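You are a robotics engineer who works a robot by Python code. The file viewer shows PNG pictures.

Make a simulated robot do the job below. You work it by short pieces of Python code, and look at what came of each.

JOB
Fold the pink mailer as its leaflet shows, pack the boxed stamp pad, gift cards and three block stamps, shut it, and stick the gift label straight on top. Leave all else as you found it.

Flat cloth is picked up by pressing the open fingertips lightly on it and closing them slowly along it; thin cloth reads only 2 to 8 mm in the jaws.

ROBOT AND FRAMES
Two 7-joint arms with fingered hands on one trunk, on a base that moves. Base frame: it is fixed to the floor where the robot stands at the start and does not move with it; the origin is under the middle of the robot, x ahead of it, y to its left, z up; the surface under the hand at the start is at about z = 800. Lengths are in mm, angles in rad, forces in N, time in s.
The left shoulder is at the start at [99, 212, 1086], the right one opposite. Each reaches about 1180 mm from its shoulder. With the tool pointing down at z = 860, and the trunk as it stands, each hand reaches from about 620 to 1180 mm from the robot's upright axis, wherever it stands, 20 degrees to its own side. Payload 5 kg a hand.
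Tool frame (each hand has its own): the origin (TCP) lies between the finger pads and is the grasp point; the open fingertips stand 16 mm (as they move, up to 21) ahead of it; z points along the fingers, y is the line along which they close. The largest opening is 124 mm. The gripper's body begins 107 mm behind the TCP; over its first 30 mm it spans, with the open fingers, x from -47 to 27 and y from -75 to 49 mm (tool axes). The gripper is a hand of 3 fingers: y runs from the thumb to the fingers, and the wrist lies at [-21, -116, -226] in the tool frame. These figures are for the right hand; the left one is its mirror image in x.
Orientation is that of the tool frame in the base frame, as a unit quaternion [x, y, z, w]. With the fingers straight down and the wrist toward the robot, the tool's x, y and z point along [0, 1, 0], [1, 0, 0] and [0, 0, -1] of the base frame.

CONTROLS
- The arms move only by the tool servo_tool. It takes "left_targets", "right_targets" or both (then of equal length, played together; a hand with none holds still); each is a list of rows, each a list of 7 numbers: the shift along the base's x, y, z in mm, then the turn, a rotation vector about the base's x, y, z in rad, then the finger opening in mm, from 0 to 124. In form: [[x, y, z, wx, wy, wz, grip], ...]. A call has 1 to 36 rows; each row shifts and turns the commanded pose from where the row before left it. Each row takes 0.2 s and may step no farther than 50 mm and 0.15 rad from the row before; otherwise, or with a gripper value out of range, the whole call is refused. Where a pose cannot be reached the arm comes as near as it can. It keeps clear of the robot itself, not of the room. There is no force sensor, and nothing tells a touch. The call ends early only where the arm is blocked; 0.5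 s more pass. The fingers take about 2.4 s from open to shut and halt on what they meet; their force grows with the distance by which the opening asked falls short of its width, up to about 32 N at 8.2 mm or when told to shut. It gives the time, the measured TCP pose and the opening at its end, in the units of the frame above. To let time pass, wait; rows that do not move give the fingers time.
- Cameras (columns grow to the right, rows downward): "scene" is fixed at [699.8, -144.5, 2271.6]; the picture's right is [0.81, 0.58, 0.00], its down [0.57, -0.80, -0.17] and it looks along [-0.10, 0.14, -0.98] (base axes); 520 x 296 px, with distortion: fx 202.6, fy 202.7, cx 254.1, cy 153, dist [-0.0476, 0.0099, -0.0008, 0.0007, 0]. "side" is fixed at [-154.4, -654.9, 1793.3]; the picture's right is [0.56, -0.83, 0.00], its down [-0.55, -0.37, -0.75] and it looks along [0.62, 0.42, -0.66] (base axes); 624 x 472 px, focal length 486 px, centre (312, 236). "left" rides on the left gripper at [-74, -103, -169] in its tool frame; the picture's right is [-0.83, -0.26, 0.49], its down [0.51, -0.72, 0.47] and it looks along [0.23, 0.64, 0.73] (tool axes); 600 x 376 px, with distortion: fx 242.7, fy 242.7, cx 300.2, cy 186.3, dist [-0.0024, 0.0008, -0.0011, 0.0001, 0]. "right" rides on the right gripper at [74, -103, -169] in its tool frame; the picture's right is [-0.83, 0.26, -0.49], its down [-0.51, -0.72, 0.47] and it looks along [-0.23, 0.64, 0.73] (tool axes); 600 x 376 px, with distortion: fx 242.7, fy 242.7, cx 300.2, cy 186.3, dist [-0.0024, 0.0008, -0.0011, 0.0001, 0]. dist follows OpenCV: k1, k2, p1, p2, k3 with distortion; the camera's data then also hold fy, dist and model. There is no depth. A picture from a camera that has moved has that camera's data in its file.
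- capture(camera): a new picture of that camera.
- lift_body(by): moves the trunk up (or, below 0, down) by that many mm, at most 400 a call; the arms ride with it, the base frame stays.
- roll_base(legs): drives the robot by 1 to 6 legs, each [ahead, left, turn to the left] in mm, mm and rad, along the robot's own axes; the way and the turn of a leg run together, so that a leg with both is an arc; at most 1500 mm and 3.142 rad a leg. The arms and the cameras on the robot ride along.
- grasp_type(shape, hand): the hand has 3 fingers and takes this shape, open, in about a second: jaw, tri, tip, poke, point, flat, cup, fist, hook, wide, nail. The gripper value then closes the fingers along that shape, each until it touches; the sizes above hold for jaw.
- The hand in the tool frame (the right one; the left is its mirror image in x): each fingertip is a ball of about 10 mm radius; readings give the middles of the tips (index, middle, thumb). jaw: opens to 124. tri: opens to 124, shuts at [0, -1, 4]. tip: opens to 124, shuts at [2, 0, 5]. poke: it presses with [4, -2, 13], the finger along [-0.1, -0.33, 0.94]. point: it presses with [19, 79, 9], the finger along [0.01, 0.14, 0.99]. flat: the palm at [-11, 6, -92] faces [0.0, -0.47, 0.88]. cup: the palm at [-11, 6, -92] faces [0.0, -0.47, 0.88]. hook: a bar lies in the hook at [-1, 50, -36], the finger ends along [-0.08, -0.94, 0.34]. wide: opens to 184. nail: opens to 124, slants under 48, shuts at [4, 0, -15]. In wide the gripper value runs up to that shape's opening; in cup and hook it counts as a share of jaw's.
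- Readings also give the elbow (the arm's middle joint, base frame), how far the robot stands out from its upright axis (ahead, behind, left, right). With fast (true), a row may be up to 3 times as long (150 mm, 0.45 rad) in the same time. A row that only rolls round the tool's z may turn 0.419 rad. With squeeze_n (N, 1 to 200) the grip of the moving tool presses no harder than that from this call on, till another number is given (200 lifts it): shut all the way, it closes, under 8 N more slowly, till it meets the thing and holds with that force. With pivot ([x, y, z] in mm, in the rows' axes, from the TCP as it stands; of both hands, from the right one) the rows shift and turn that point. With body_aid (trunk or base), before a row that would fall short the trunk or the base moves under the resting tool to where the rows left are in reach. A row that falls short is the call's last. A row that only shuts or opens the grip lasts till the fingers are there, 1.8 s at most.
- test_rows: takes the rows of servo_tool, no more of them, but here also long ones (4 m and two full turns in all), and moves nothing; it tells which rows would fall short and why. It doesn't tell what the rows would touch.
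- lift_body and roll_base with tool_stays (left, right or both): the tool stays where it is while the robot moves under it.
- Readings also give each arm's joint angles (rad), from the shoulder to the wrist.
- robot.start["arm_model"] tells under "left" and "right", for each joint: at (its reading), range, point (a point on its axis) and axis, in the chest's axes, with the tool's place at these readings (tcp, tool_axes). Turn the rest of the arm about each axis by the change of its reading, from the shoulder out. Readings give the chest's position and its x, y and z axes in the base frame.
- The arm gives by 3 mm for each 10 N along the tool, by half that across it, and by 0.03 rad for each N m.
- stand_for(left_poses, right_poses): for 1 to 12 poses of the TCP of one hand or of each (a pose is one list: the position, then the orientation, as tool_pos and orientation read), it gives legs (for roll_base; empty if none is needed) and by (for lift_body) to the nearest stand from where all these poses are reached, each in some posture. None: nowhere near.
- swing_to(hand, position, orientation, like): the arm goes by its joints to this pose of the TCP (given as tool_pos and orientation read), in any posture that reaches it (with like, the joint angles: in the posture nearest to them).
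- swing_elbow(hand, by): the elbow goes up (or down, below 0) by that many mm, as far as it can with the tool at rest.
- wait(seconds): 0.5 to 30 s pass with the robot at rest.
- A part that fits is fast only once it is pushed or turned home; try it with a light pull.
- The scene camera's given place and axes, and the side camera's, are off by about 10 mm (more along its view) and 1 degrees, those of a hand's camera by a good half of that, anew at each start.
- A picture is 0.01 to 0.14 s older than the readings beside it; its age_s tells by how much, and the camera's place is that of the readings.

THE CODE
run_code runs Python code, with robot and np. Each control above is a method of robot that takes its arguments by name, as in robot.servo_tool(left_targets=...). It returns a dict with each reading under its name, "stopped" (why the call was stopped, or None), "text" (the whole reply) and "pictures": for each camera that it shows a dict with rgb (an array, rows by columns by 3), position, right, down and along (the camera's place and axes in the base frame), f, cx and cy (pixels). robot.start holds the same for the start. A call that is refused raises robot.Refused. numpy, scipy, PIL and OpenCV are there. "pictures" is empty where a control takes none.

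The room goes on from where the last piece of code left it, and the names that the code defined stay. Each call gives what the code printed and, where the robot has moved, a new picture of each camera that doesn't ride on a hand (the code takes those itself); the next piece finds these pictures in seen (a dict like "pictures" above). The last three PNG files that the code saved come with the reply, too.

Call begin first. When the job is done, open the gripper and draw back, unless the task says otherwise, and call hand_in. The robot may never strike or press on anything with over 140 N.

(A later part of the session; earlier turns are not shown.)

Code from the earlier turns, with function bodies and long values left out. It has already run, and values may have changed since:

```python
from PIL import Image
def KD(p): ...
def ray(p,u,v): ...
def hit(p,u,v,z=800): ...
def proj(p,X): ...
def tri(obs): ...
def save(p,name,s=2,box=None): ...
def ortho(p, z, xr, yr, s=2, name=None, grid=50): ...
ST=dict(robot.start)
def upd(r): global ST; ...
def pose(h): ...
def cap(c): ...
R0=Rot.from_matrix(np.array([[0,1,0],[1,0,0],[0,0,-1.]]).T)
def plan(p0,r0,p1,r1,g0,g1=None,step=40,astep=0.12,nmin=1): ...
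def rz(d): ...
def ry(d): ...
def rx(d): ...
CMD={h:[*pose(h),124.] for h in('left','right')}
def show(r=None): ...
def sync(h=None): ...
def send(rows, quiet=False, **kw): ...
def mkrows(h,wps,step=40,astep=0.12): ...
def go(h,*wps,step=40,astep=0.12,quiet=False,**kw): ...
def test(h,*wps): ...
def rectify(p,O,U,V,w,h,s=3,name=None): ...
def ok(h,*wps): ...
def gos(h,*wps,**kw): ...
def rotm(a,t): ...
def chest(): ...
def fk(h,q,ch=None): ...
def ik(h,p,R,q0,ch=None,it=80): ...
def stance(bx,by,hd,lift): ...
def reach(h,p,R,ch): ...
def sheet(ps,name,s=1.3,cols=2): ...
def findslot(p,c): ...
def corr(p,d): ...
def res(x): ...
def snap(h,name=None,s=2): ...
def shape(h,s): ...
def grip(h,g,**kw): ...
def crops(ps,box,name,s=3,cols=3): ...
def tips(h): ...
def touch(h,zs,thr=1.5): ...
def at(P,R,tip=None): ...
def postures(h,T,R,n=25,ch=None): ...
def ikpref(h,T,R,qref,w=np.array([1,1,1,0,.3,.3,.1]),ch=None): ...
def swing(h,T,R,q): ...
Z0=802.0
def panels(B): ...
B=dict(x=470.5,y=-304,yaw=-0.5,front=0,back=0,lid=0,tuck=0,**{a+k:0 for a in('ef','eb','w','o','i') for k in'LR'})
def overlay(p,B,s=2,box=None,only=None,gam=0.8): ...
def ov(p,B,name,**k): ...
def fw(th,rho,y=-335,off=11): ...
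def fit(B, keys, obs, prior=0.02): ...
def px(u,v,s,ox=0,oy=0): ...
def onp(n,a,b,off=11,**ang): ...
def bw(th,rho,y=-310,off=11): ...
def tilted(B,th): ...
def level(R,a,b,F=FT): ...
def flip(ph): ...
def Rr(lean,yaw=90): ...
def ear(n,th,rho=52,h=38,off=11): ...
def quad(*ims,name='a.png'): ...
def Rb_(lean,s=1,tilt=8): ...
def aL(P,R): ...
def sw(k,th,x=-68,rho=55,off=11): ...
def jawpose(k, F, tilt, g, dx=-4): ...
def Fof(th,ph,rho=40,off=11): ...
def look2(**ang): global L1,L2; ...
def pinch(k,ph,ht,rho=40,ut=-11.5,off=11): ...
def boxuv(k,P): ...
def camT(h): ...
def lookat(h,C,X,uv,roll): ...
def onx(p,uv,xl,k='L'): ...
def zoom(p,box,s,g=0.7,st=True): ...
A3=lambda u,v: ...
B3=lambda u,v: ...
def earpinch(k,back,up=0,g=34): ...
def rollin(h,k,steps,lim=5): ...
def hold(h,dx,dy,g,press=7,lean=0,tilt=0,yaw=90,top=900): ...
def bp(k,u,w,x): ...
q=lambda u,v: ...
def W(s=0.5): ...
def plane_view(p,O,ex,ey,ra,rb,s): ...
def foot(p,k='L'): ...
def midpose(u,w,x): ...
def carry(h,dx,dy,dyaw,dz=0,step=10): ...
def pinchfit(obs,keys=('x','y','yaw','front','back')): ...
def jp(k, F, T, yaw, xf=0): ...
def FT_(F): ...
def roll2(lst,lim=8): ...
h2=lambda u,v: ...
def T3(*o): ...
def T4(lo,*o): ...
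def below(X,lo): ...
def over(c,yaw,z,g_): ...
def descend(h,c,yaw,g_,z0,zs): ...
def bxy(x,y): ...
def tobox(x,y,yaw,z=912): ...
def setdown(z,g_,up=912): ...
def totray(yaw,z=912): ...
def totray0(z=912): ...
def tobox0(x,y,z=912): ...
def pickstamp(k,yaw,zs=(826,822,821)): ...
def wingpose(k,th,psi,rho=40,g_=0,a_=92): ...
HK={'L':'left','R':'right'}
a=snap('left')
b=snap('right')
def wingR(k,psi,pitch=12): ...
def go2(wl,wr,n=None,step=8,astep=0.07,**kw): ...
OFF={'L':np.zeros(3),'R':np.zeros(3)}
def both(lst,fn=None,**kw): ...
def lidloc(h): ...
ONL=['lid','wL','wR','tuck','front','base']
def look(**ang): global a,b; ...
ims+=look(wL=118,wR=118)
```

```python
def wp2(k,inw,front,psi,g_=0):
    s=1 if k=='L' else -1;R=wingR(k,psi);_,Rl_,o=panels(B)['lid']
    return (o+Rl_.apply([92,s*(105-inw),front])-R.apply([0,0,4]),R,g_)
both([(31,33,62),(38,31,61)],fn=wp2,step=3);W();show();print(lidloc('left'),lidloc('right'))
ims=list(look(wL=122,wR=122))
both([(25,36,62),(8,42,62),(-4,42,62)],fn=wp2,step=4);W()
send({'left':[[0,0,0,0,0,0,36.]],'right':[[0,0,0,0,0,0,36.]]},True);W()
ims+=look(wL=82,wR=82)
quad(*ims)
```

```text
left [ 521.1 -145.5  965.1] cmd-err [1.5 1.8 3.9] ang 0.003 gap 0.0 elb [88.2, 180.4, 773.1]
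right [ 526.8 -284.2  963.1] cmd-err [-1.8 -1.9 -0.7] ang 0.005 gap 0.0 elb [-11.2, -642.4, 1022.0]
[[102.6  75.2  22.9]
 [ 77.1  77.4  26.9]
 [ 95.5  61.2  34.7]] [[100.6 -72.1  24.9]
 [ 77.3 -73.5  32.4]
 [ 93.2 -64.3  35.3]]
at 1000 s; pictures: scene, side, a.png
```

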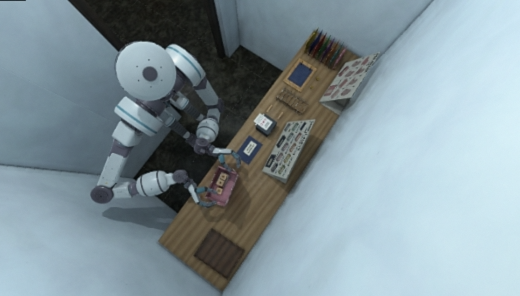

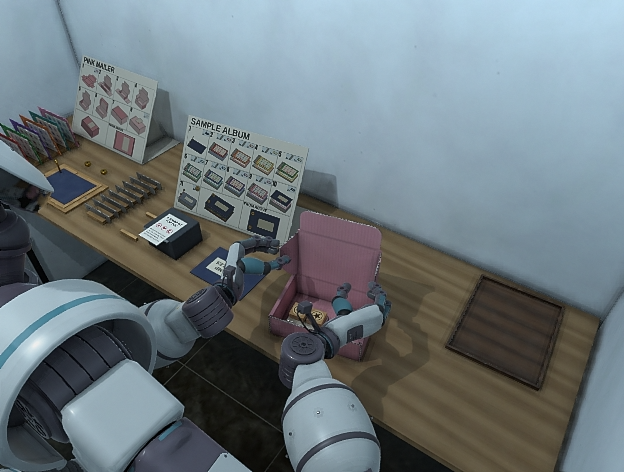

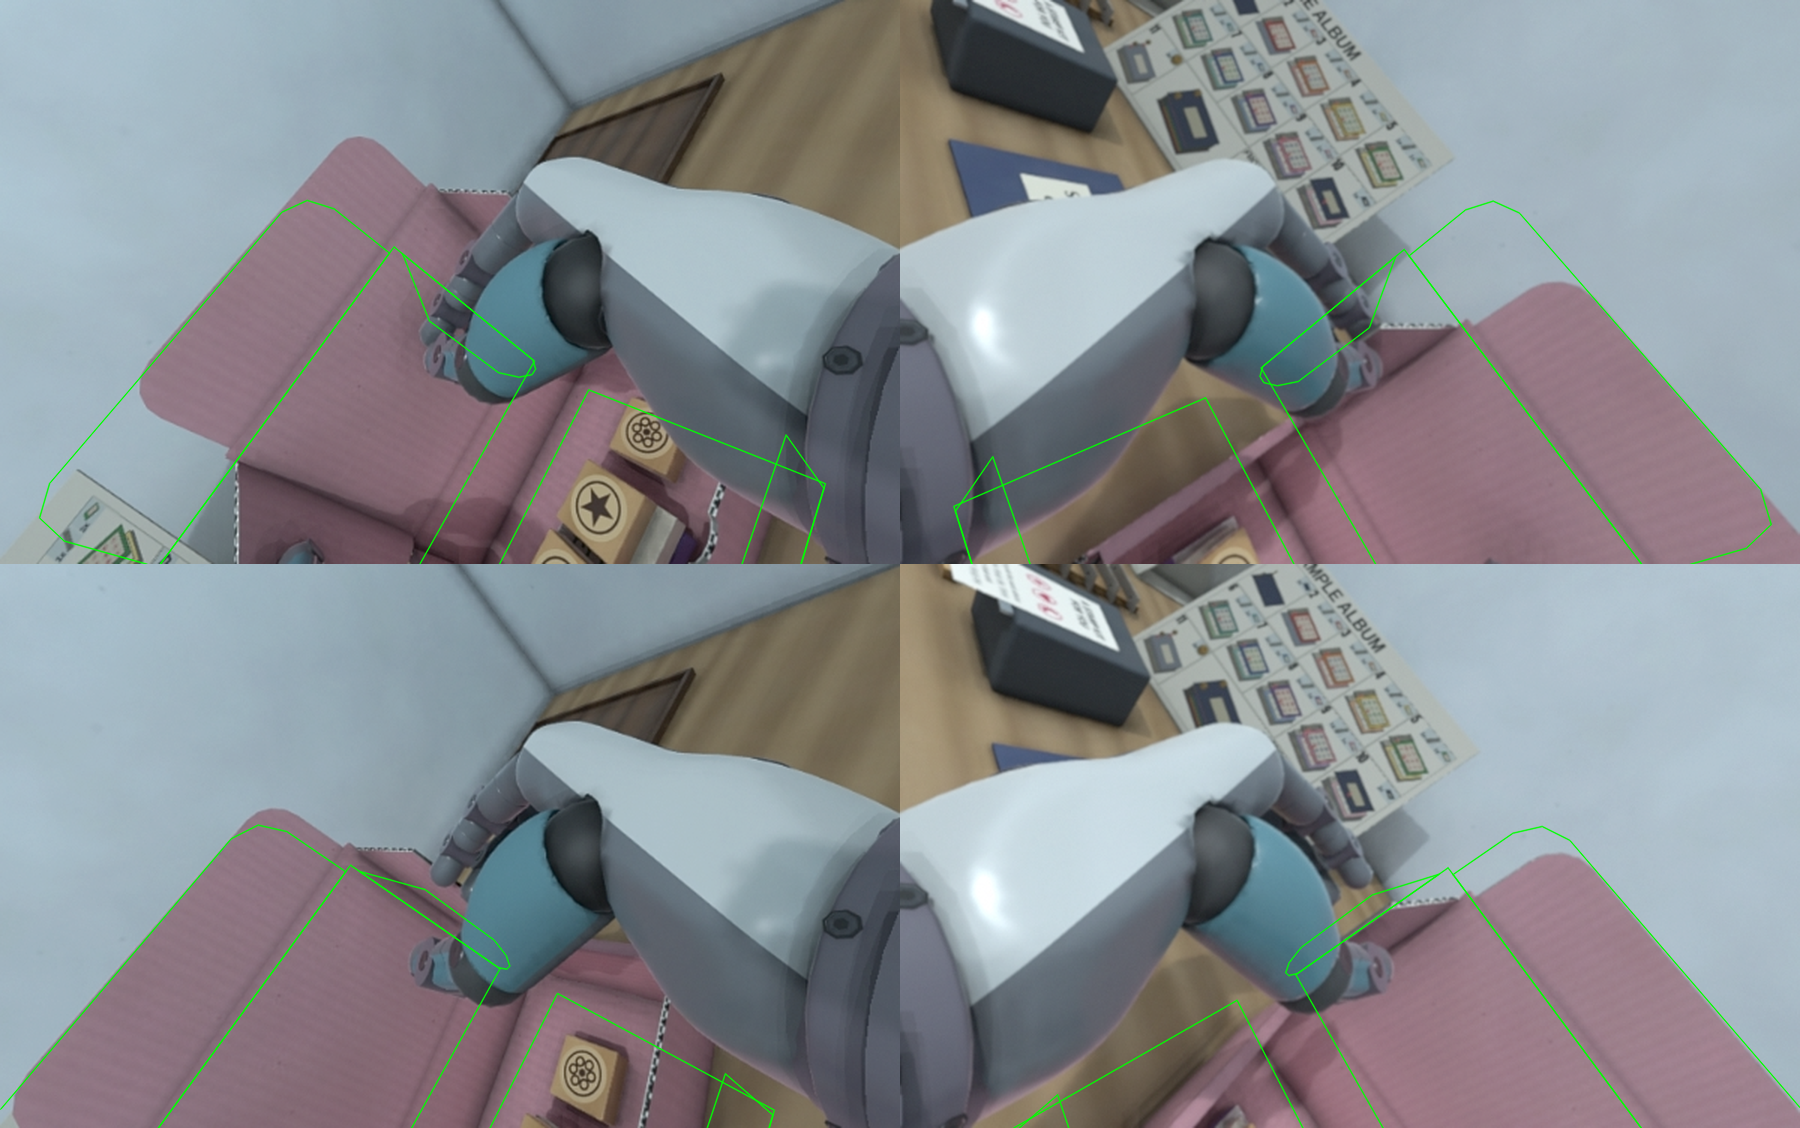

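```python
wl=(CMD['left'][0]+[-55,5,0],CMD['left'][1],36);wr=(CMD['right'][0]+[-55,0,0],CMD['right'][1],36)
go2([wl],[wr],step=10)
go2([(np.array([440,-50,975.]),wingR('L',50,25),36)],[(np.array([450,-400,975.]),wingR('R',50,25),36)],step=20);W();show()
a=snap('left');b=snap('right')
Image.fromarray(overlay(b,None,s=2.5)).save('b.png')
Image.fromarray(overlay(a,None,s=2.5)).save('a.png')
```

```text
left [440.8 -48.6 979.3] cmd-err [0.8 1.4 4.3] ang 0.005 gap 34.6 elb [56.8, 283.4, 767.0]
right [ 447.2 -400.7  975.2] cmd-err [-2.8 -0.7  0.2] ang 0.007 gap 34.4 elb [22.3, -652.8, 1408.8]
at 1003 s; pictures: scene, side, b.png, a.png
```

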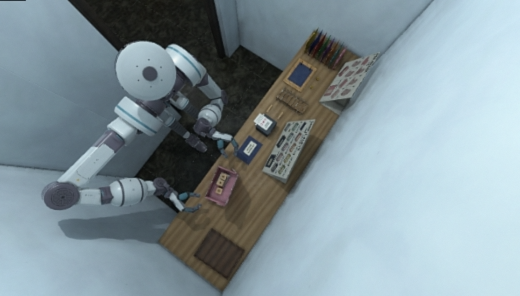

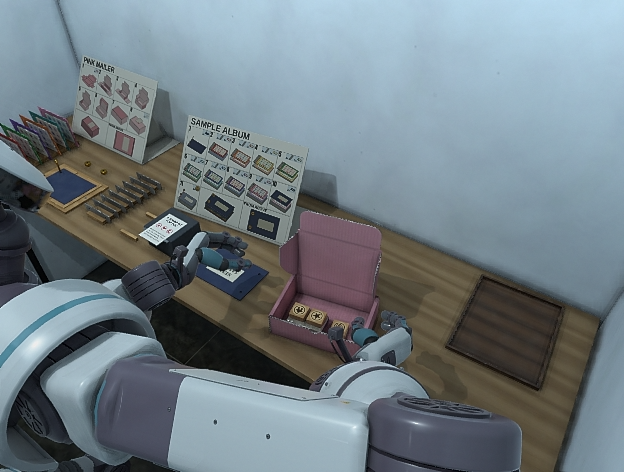

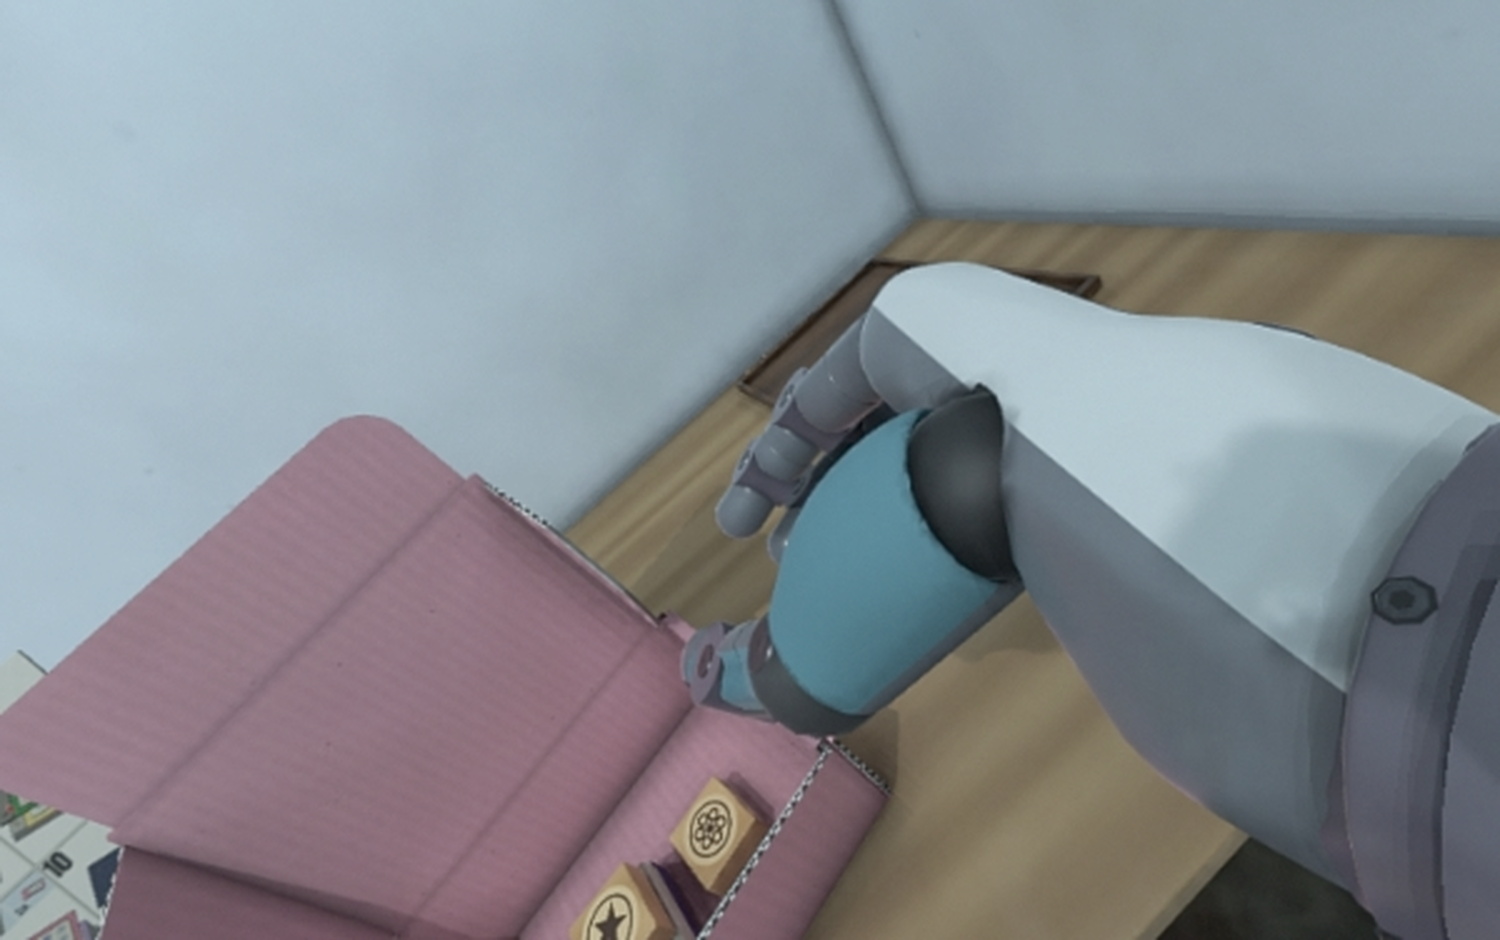

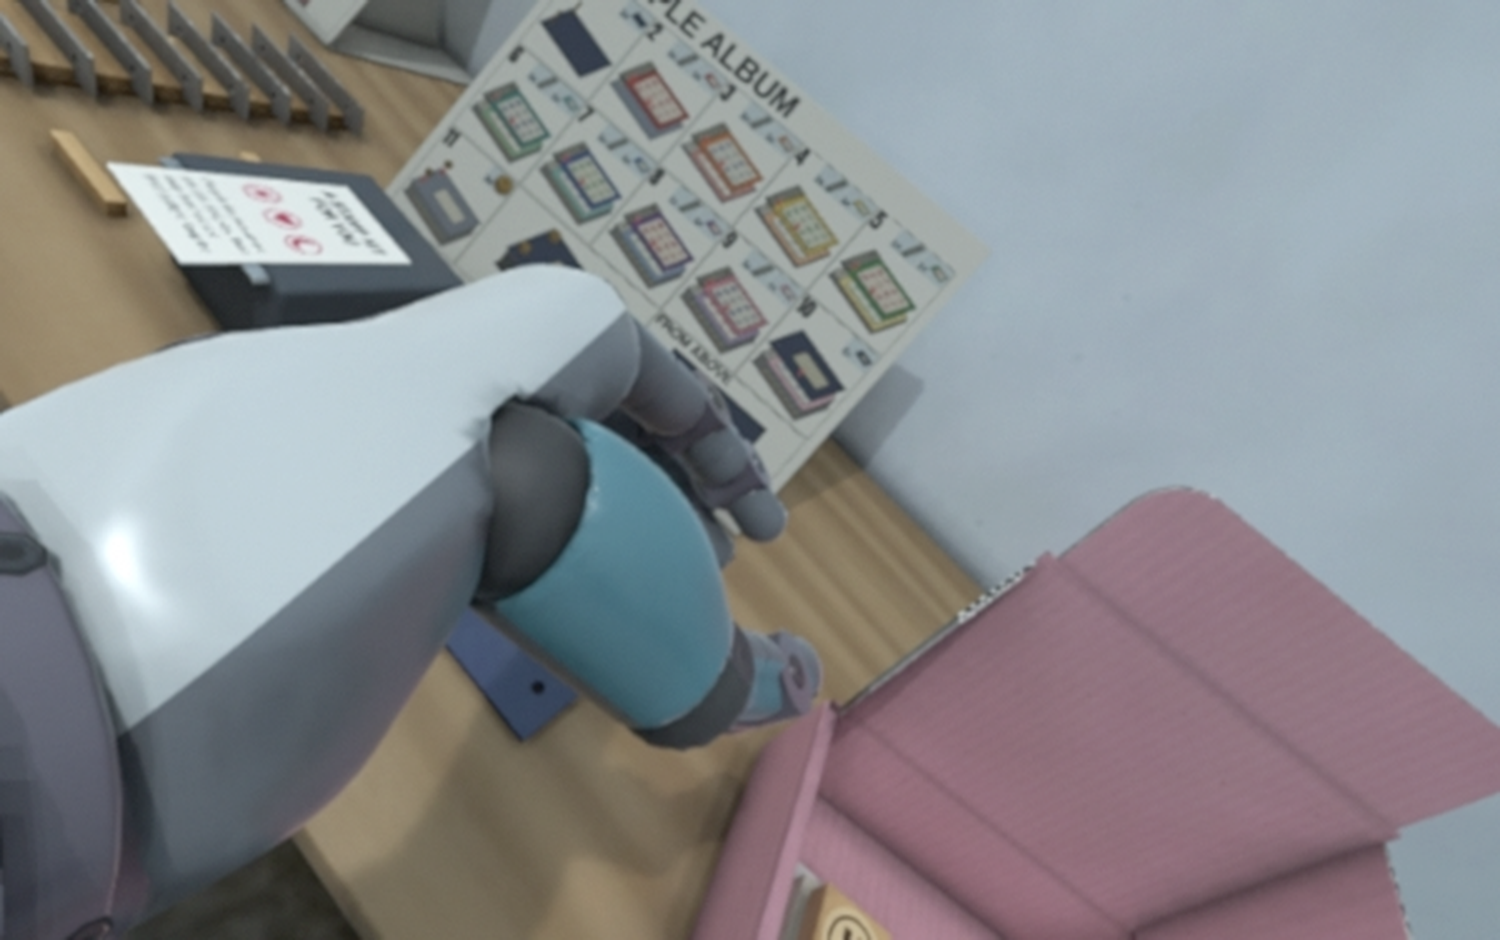

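```python
gos('left',([440,-80,965],rz(-55)*ry(-10)*R0,36,25),quiet=True)
gos('right',([480,-400,955],rz(62)*ry(-5)*R0,36,25),quiet=True);W();show()
a=snap('left');b=snap('right')
Image.fromarray(overlay(b,None,s=2.5)).save('b.png')
Image.fromarray(overlay(a,None,s=2.5)).save('a.png')
```

```text
left [440.2 -79.9 967.7] cmd-err [0.2 0.1 2.7] ang 0.003 gap 34.6 elb [306.3, 475.8, 1038.7]
right [ 479.6 -401.9  954.7] cmd-err [-0.4 -1.9 -0.3] ang 0.006 gap 34.4 elb [152.9, -546.4, 1515.9]
at 1012 s; pictures: scene, side, b.png, a.png
```

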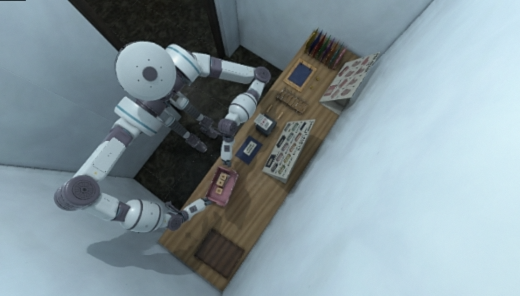

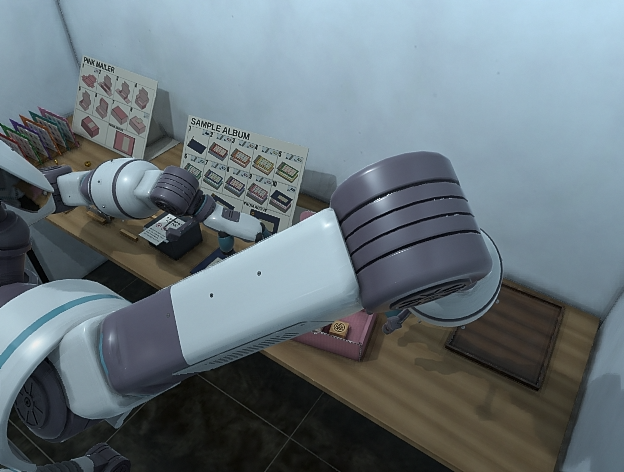

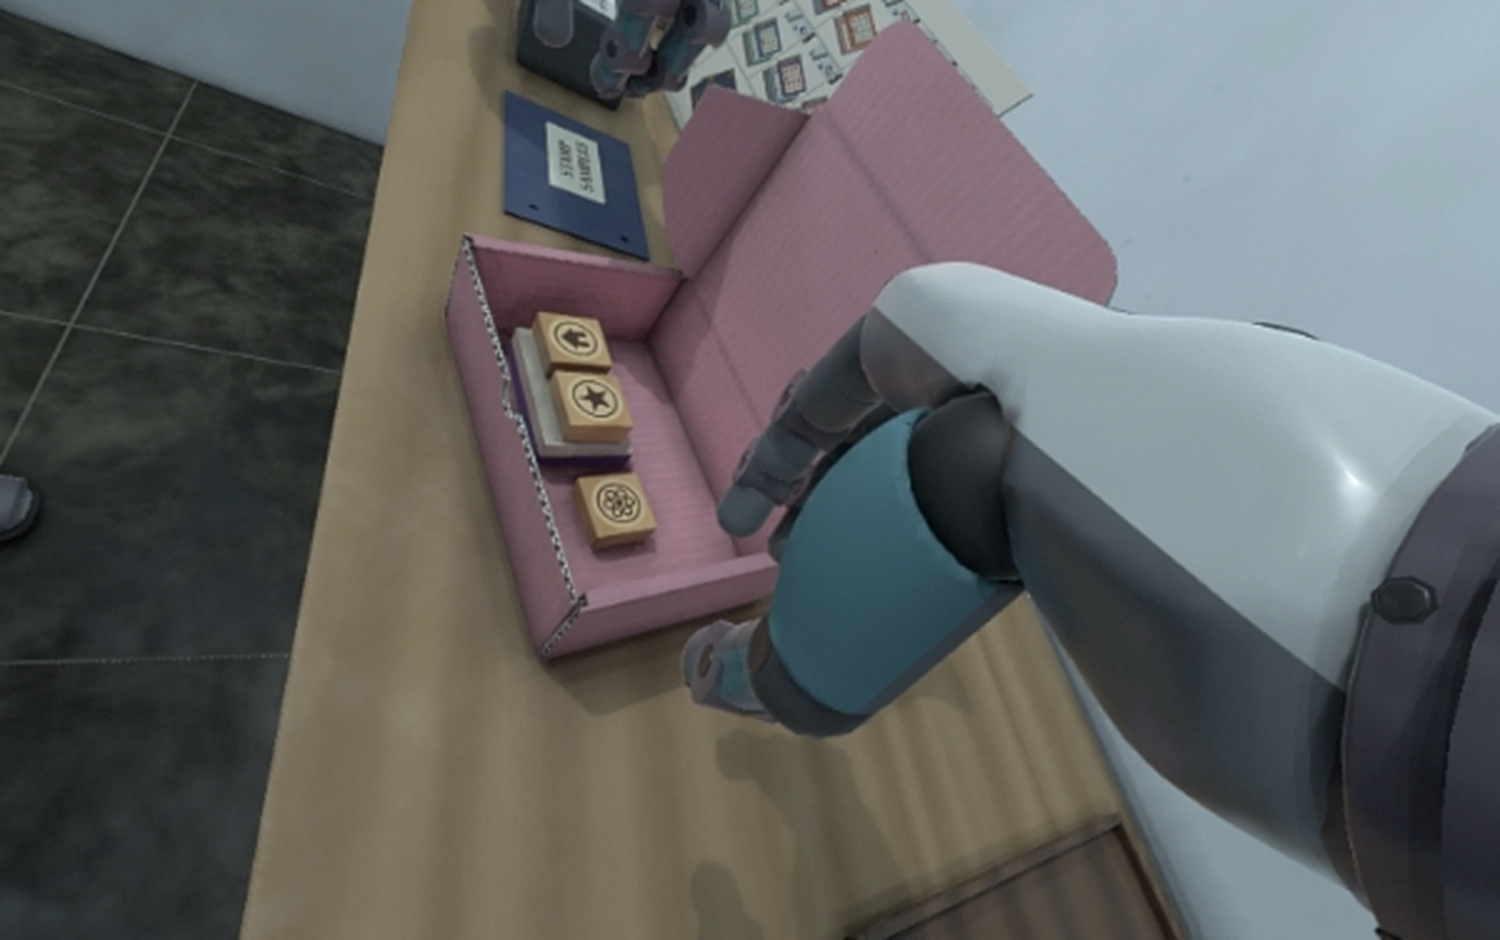

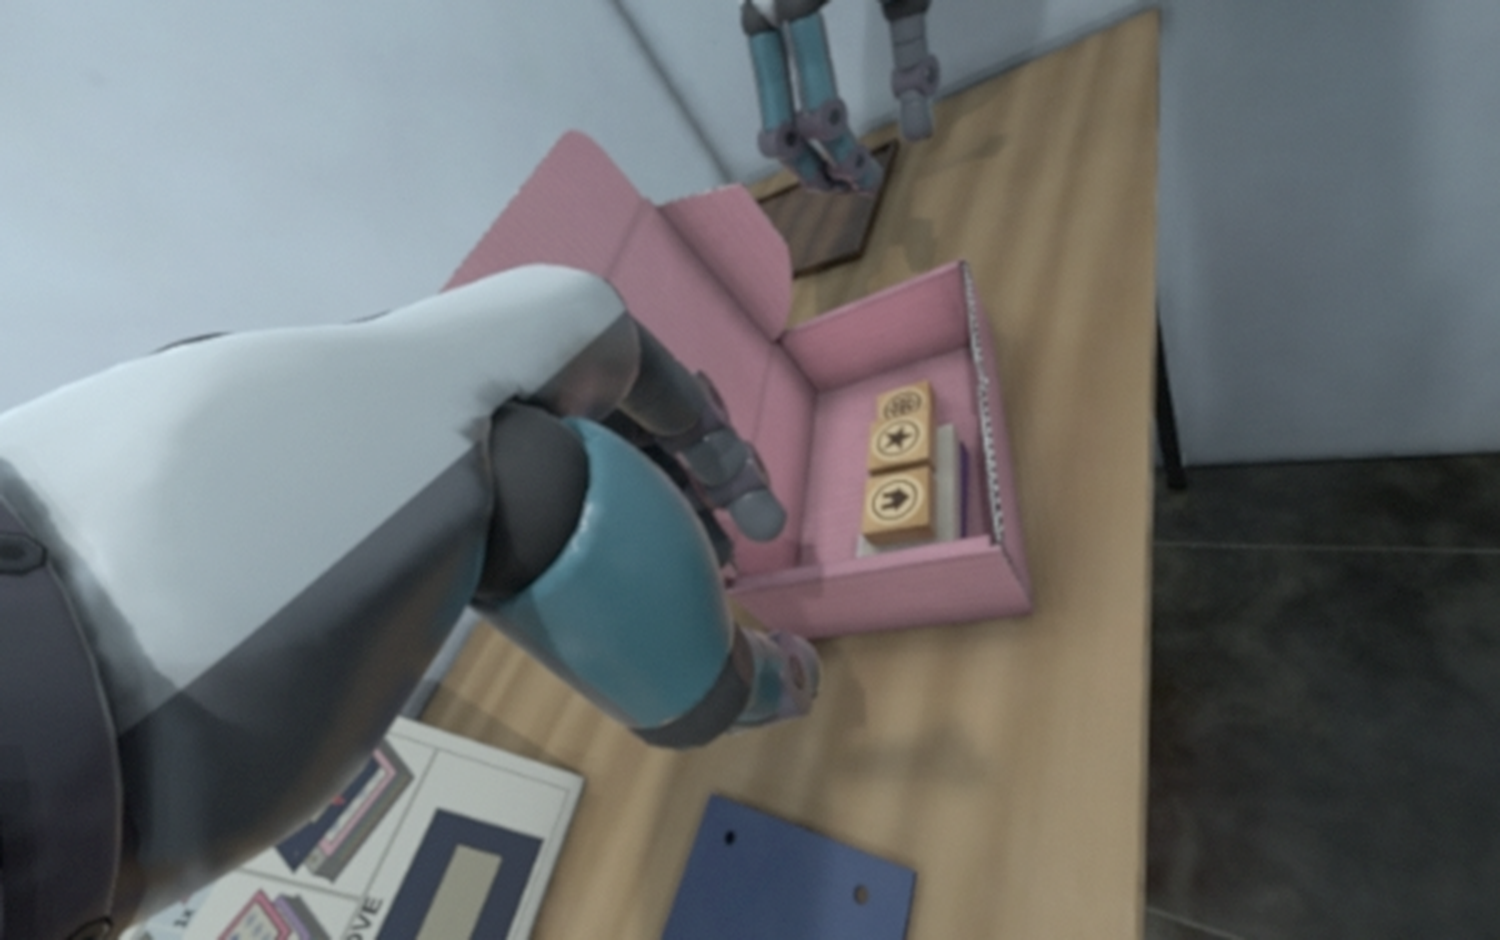

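```python
B.update(wL=65,wR=65,x=490,y=-245,yaw=14)
obs=[(b,'base',(-74.3,-115.5),q(545,658)),(b,'front',(-67.5,-113),q(579,600)),(b,'front',(-67.5,113),q(467,241)),(b,'oL',(-75,0),q(446,315)),(b,'wL',(117,58),q(711,85)),(b,'wL',(137,0),q(810,115)),
     (a,'oL',(-75,0),q(1032,612)),(a,'oL',(-75,68),q(1004,552)),(a,'front',(-67.5,-113),q(964,264)),(a,'wR',(117,-58),q(738,183)),(a,'wR',(137,0),q(657,207))]
fit(B,['x','y','yaw','front','back','lid','wL','wR'],obs)
def bloc(P): return rz(-B['yaw']).apply(np.atleast_2d(P)-[B['x'],B['y'],Z0])
print('cards',bloc([hit(b,*q(514,328),831),hit(b,*q(548,446),831),hit(b,*q(631,443),831)]))
print('pad',bloc([hit(b,*q(506,345),818),hit(b,*q(541,460),818),hit(b,*q(632,457),818)]))
print('flower',bloc([hit(b,*q(577,476),822),hit(b,*q(637,473),822),hit(b,*q(657,527),822),hit(b,*q(595,538),822)]))
quad(overlay(b,B,s=2.5,box=(150,0,470,290)),overlay(a,B,s=2.5,box=(150,0,470,290)))
print(ST['right_joint angles'],ST['left_joint angles'])
```

```text
{'x': 496.4, 'y': -246.3, 'yaw': 13.3, 'front': 89.4, 'back': 80.0, 'lid': 8.6, 'wL': 44.9, 'wR': 75.6} res [-2.2 -0.5  0.   0.7 -0.6  0.1 -0.7  1.8 -0.4 -0.6 -1.6  1.1  0.5  1.2 -2.8 -1.  -1.1 -0.4  0.7 -0.1 -2.1  0.6]
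cards [[-44.7  84.7  29. ]
 [-47.8  -5.7  29. ]
 [  5.8  -6.8  29. ]]
pad [[-47.3  81.8  16. ]
 [-48.5  -6.9  16. ]
 [ 11.2  -9.3  16. ]]
flower [[-32.  -22.1  20. ]
 [  7.8 -23.8  20. ]
 [  7.2 -62.9  20. ]
 [-33.9 -63.5  20. ]]
[-0.028, 2.381, -0.239, 1.946, 0.459, 0.578, 1.038] [1.511, 0.654, -1.147, 2.292, 0.871, -1.187, 0.555]
at 1012 s; pictures: a.png
```

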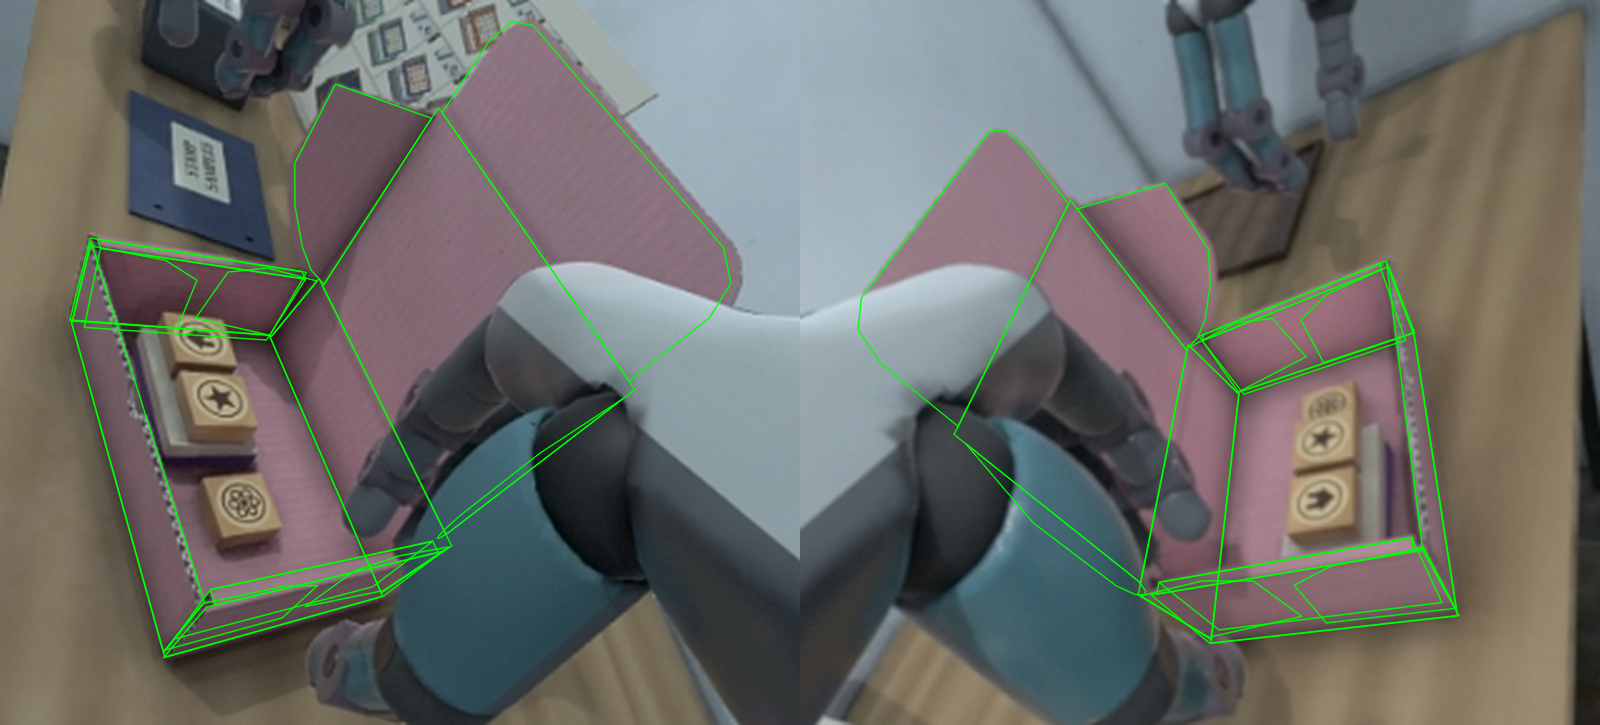

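```python
obs+=[(b,'back',(67.3,113),q(684,274)),(a,'back',(67.3,-113),q(779,341)),(a,'base',(74.3,-107),q(818,391)),(b,'base',(74.3,107),q(646,341))]
fit(B,['x','y','yaw','front','back','lid','wL','wR'],obs)
gos('right',([430,-500,1000],None,36,25),quiet=True)
T_=np.array([420,-510,1000.]);R_=rz(50)*ry(-10)*R0
qq,e,el=ikpref('right',T_,R_,np.array([-0.1,1.3,0.6,2.0,1.8,-1.1,-0.6]));print(qq,e,el)
```

```text
{'x': 495.6, 'y': -246.7, 'yaw': 13.0, 'front': 90.2, 'back': 89.3, 'lid': -5.5, 'wL': 63.5, 'wR': 89.3} res [-3.3 -0.3 -0.3  0.7 -0.   0.1 -0.9  1.7 -1.4 -0.1 -1.1  1.3  0.7  1.3 -2.6 -0.9 -0.9 -0.4 -0.3 -0.1 -1.8  0.1 -0.8  0.7 -1.5 -1.4 -1.5  2.5  0.5  0.9]
[-0.1  1.2  0.7  2.   1.9 -1.2 -0.8] 0.005821401362052273 [ -92.1 -669.4 1098.6]
at 1013 s; pictures: scene, side
```

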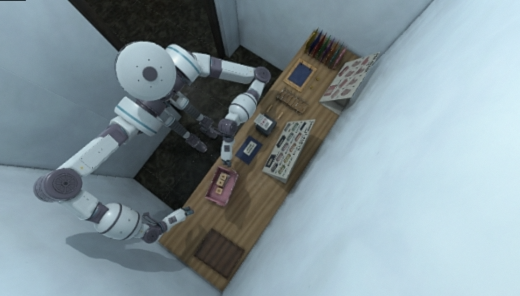

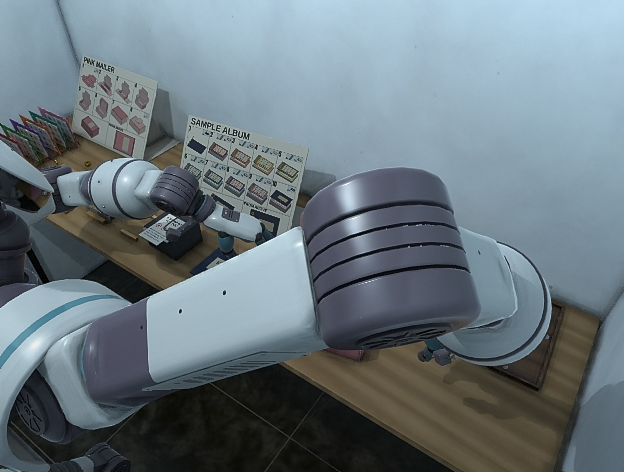

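```python
q0=np.array(ST['right_joint angles'])
for s_ in np.linspace(0,1,9):
    t,Rc,pts,_=fk('right',q0+(qq-q0)*s_,None);print('%.2f'%s_,t,pts[3],pts[5])
```

```text
0.00 [ 429.4 -499.9  997.6] [  89.5 -556.9 1534.4] [ 383.3 -630.6 1211. ]
0.12 [ 516.8 -474.4  988.6] [  83.4 -597.3 1484.3] [ 405.  -600.1 1179.4]
0.25 [ 578.5 -470.7  992.1] [  72.2 -630.8 1430.7] [ 420.3 -574.2 1162.4]
0.38 [ 610.1 -483.1  994.9] [  56.  -657.  1374.8] [ 429.1 -556.9 1157.7]
0.50 [ 612.2 -500.3  991.5] [  34.9 -675.7 1317.8] [ 430.6 -550.8 1162.4]
0.62 [ 588.9 -512.5  984.4] [   9.  -686.5 1260.6] [ 423.7 -557.2 1172.6]
0.75 [ 546.  -515.9  980.4] [ -21.1 -689.1 1204.3] [ 406.8 -575.9 1184.7]
0.88 [ 488.6 -513.1  985.1] [ -55.  -683.5 1150. ] [ 378.7 -604.9 1195.4]
1.00 [ 420. -510. 1000.] [ -92.1 -669.4 1098.6] [ 337.9 -641.1 1202. ]
at 1013 s; pictures: none, as the robot has not moved
```

```python
swing('right',T_,R_,qq)
def vpose(k,out,front,psi=0,gap=None,a_=92):
    # thumb ball at (out,front) from the wing hinge; fingers 10.5 behind the lid
    s=1 if k=='L' else -1;R=wingR(k,psi);_,Rl_,o=panels(B)['lid']
    g_=(front+10.5)/np.cos(np.radians(psi))-20 if gap is None else gap
    Tb=o+Rl_.apply([a_,s*(105+out),front])
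    return (Tb-R.apply([0,-(g_/2+10),3.5]),R,g_)
for k in 'LR':
    pts=[vpose(k,90,25),vpose(k,37,25),vpose(k,10,42),vpose(k,-28,38)]
    print(k,pts[0][0],ok(HK[k],*pts))
    for w in (pts[0],pts[-1]):print(' wrist',w[0]+w[1].apply([-21 if k=='R' else 21,-116,-226]))
```

```text
None [0.003, 1.204, 0.698, 1.953, 1.878, -1.236, -0.75] [620.0, 262.0, 566.0, 776.0]
left [440.2 -79.8 968. ] cmd-err [0.2 0.2 3. ] ang 0.003 gap 34.6 elb [307.7, 478.6, 1041.2]
right [ 419.  -509.3 1000.4] cmd-err [-1.   0.7  0.4] ang 0.006 gap 34.4 elb [-89.0, -667.0, 1083.3]
L [527.2 -35.9 962.3] True
 wrist [ 367.   158.6 1001.2]
 wrist [ 387.2   42.1 1001.9]
right hand would fall short: row 3, 4, 5, 6, 7 (row 3: joint 1, 5 at its end (1 is at the shoulder); short by 10.0 mm and 0.07 rad; another posture of the arm reaches the last pose; with body_aid the robot looks for a place from which the rows are in reach)
right fingertips at the last pose, as now bent (base frame): [[610.0, -297.0, 967.0], [607.0, -302.0, 944.0], [554.0, -313.0, 966.0]]
R [ 616.2 -422.6  962.3] False
 wrist [ 557.2 -667.5 1001.2]
 wrist [ 524.4 -554.  1001.9]
at 1018 s; pictures: scene, side
```

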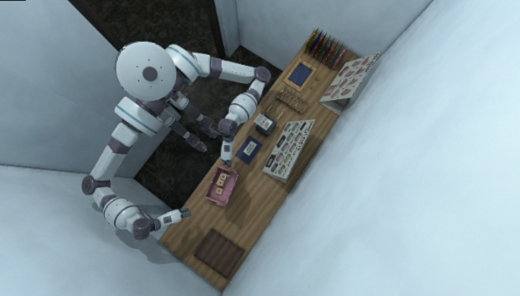

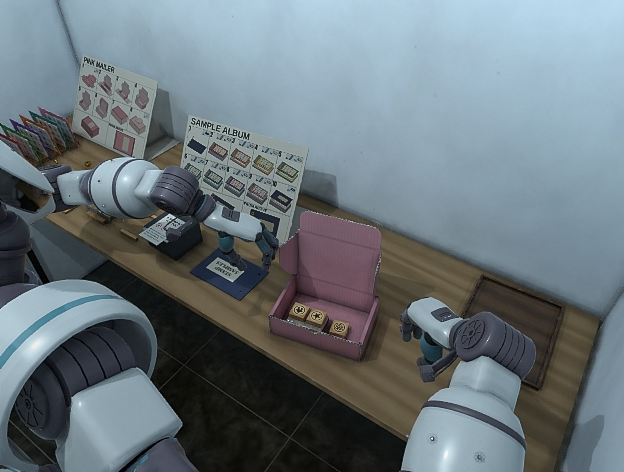

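```python
P,R,_=jawpose('R',(18.5,50),0,9,dx=-32)
gos('right',(P+[-20,-30,90],R,38,30),(P+[0,0,50],R,38,15),(P,R,38,10),quiet=True);W();print(boxuv('R',tips('right')),ST['stands out'])
grip('right',0,squeeze_n=25);W()
carry('right',-16,22,-14,dz=1.5,step=5);W()
go('right',(CMD['right'][0]-[0,0,2],None,None,2),quiet=True)
grip('right',38,squeeze_n=200)
go('right',(CMD['right'][0]+[0,0,55],None,38,12),quiet=True)
gos('right',([465,-395,955],rz(55)*ry(-5)*R0,36,25),quiet=True);W()
a=snap('left');b=snap('right')
Image.fromarray(overlay(b,B,s=2.5,only=ONL)).save('b.png')
Image.fromarray(overlay(a,B,s=2.5,only=ONL)).save('a.png')
```

```text
[[ 32.3  47.6 -39.6]
 [ 31.8  47.6 -14.6]
 [-25.5  48.9 -30.6]] [709.0, 261.0, 566.0, 707.0]
gap 6.8 [[9.2, 8.8, 4.6], [-16.3, 8.5, 4.0], [0.4, -18.7, 3.7]]
gap 39.5 [[8.1, 28.7, 3.7], [-16.0, 28.8, 5.2], [1.5, -30.1, 2.9]]
at 1034 s; pictures: scene, side, b.png, a.png
```

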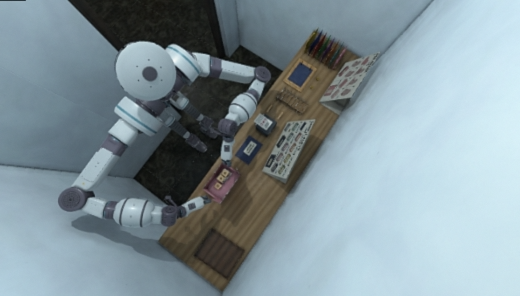

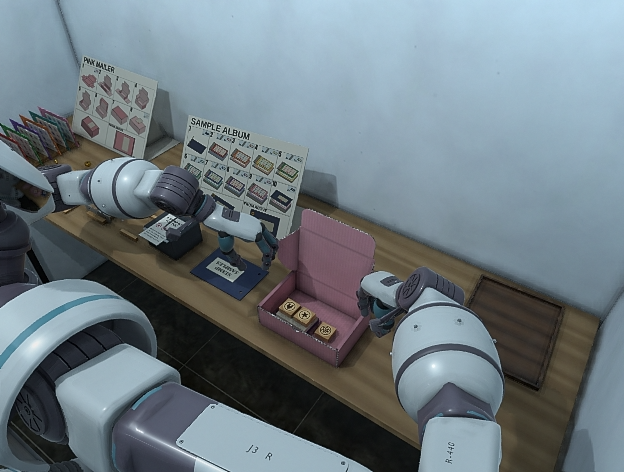

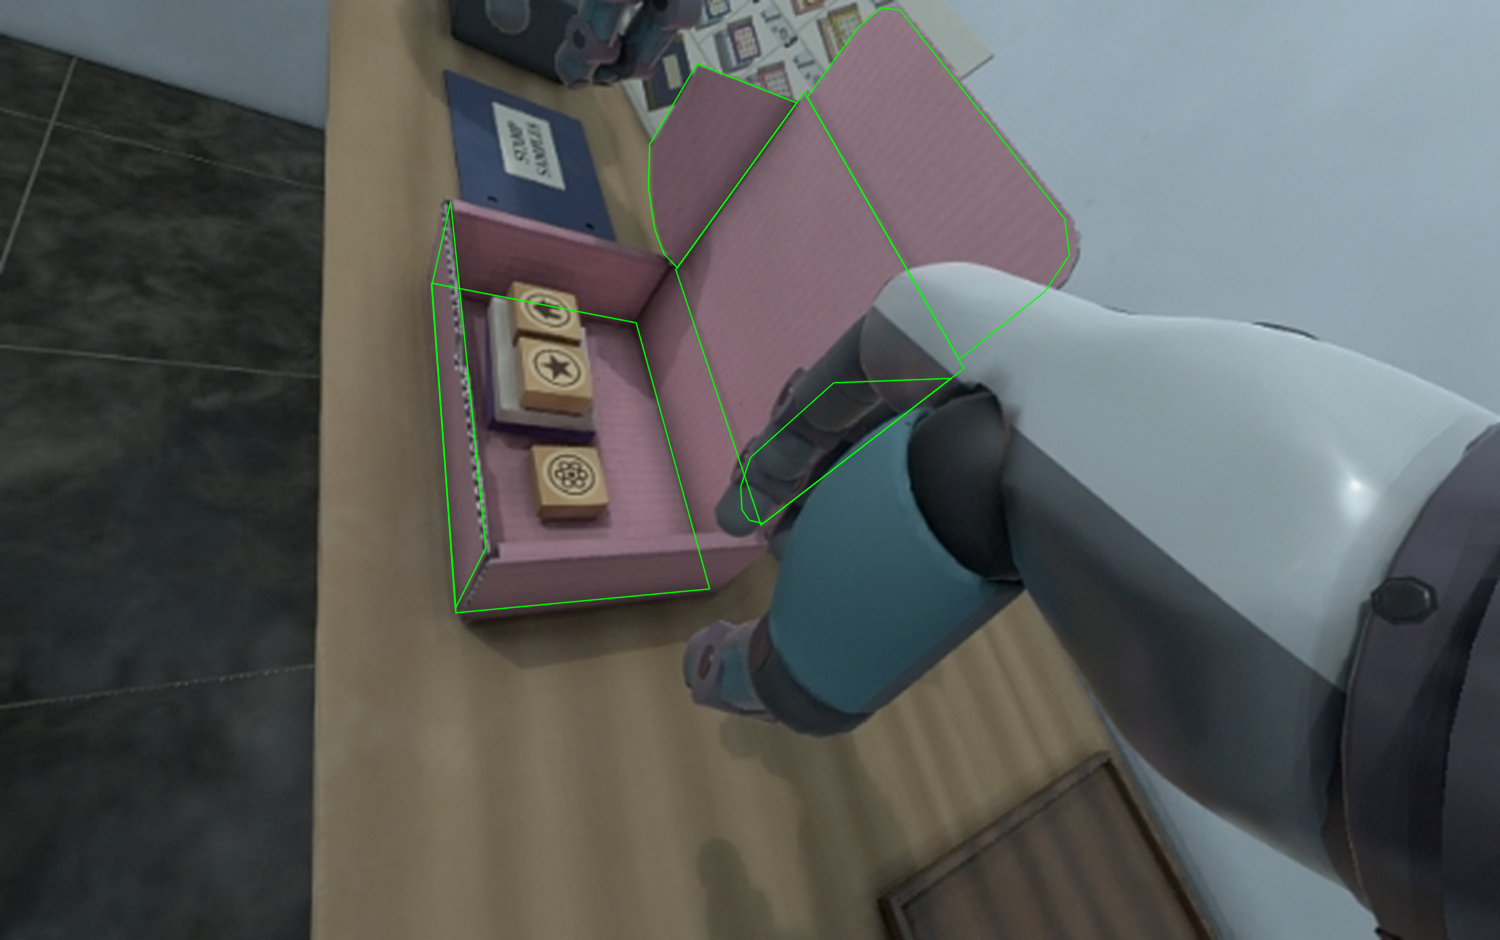

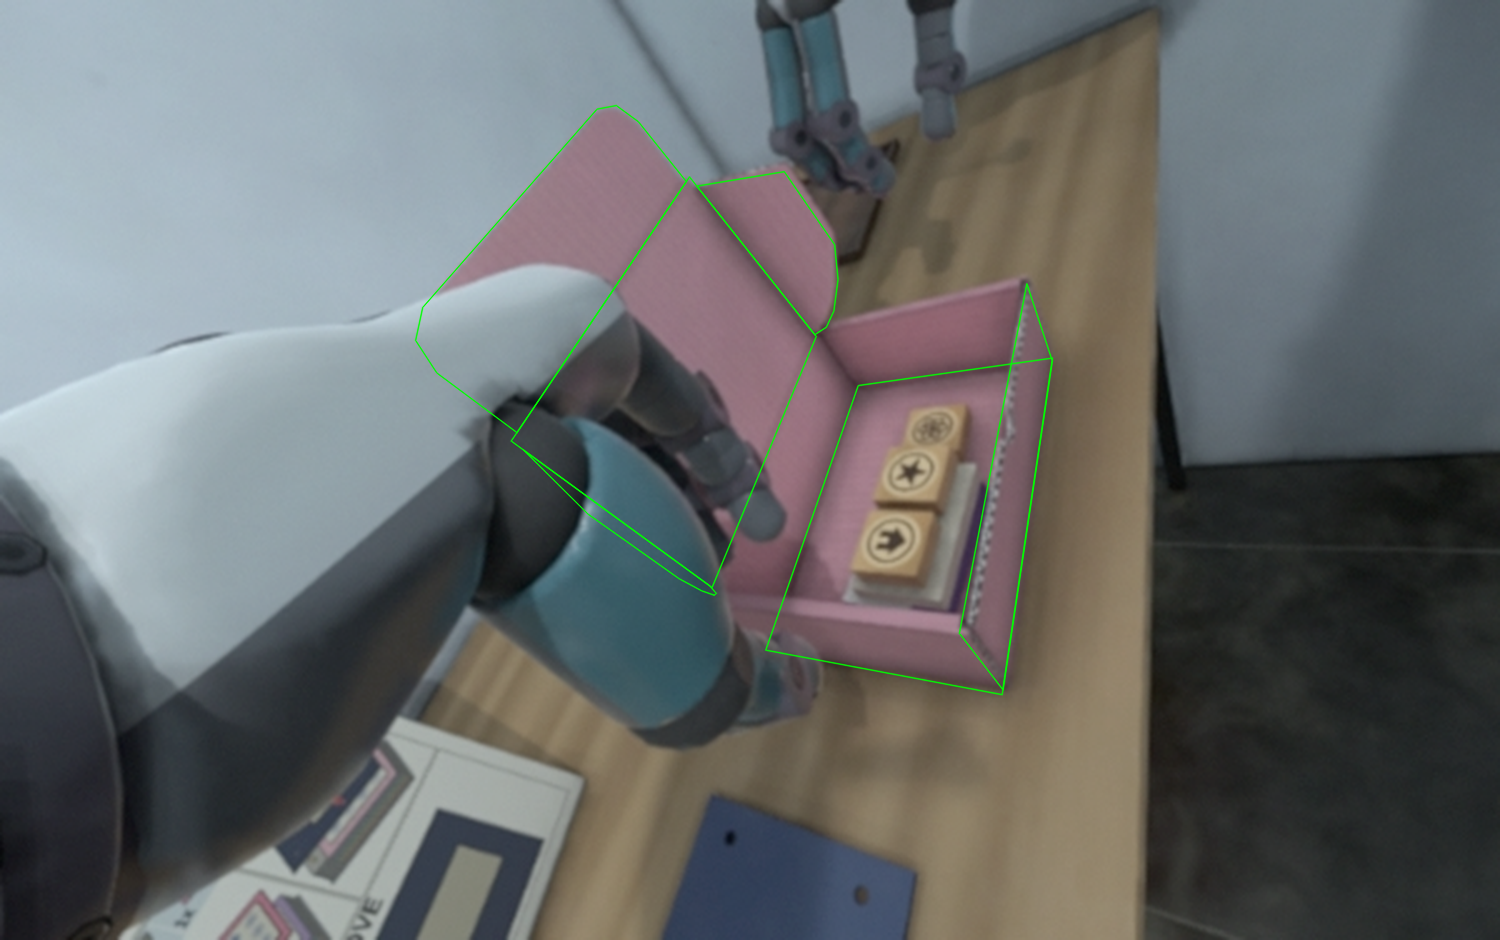

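```python
obs=[(b,'base',(-74.3,-115.5),q(461,619)),(b,'front',(-67.5,-113),q(488,555)),(b,'front',(-67.5,113),q(447,205)),(b,'oR',(75,0),q(712,594)),(b,'back',(67.3,113),q(673,262)),
     (a,'oL',(-75,0),q(1006,693)),(a,'oL',(-75,68),q(964,636)),(a,'front',(-67.5,-113),q(1025,282))]
fit(B,['x','y','yaw','front','back'],obs)
obsW=[(b,'wL',(117,58),q(698,64)),(b,'wL',(137,0),q(797,102)),(a,'wR',(117,-58),q(786,164)),(a,'wR',(137,0),q(697,185))]
for k in 'LR':
    P,R,g_=vpose(k,92,28)
    gos(HK[k],(P+[-75,0,15],R,g_,30),quiet=True)
    gos(HK[k],(P,R,g_,20),quiet=True)
W();show();print(ST['stands out'])
a=snap('left');b=snap('right')
quad(overlay(b,B,s=4,box=(130,170,360,376),only=ONL),overlay(a,B,s=4,box=(240,170,470,376),only=ONL))
```

```text
{'x': 479.8, 'y': -226.6, 'yaw': -0.4, 'front': 89.8, 'back': 88.6} res [-0.9 -0.8  0.1 -0.8  0.2 -0.5  0.1 -1.7 -0.1  0.2  0.1 -1.4 -0.2 -1.4  0.2 -0.5]
left [560.4 -24.9 967.3] cmd-err [0.6 1.9 4.9] ang 0.004 gap 20.8 elb [147.7, 510.2, 906.5]
right [ 556.6 -426.4  963.4] cmd-err [-0.2  1.2  1. ] ang 0.002 gap 18.6 elb [2.8, -648.9, 1033.1]
[747.0, 262.0, 604.0, 757.0]
at 1043 s; pictures: scene, side, a.png
```

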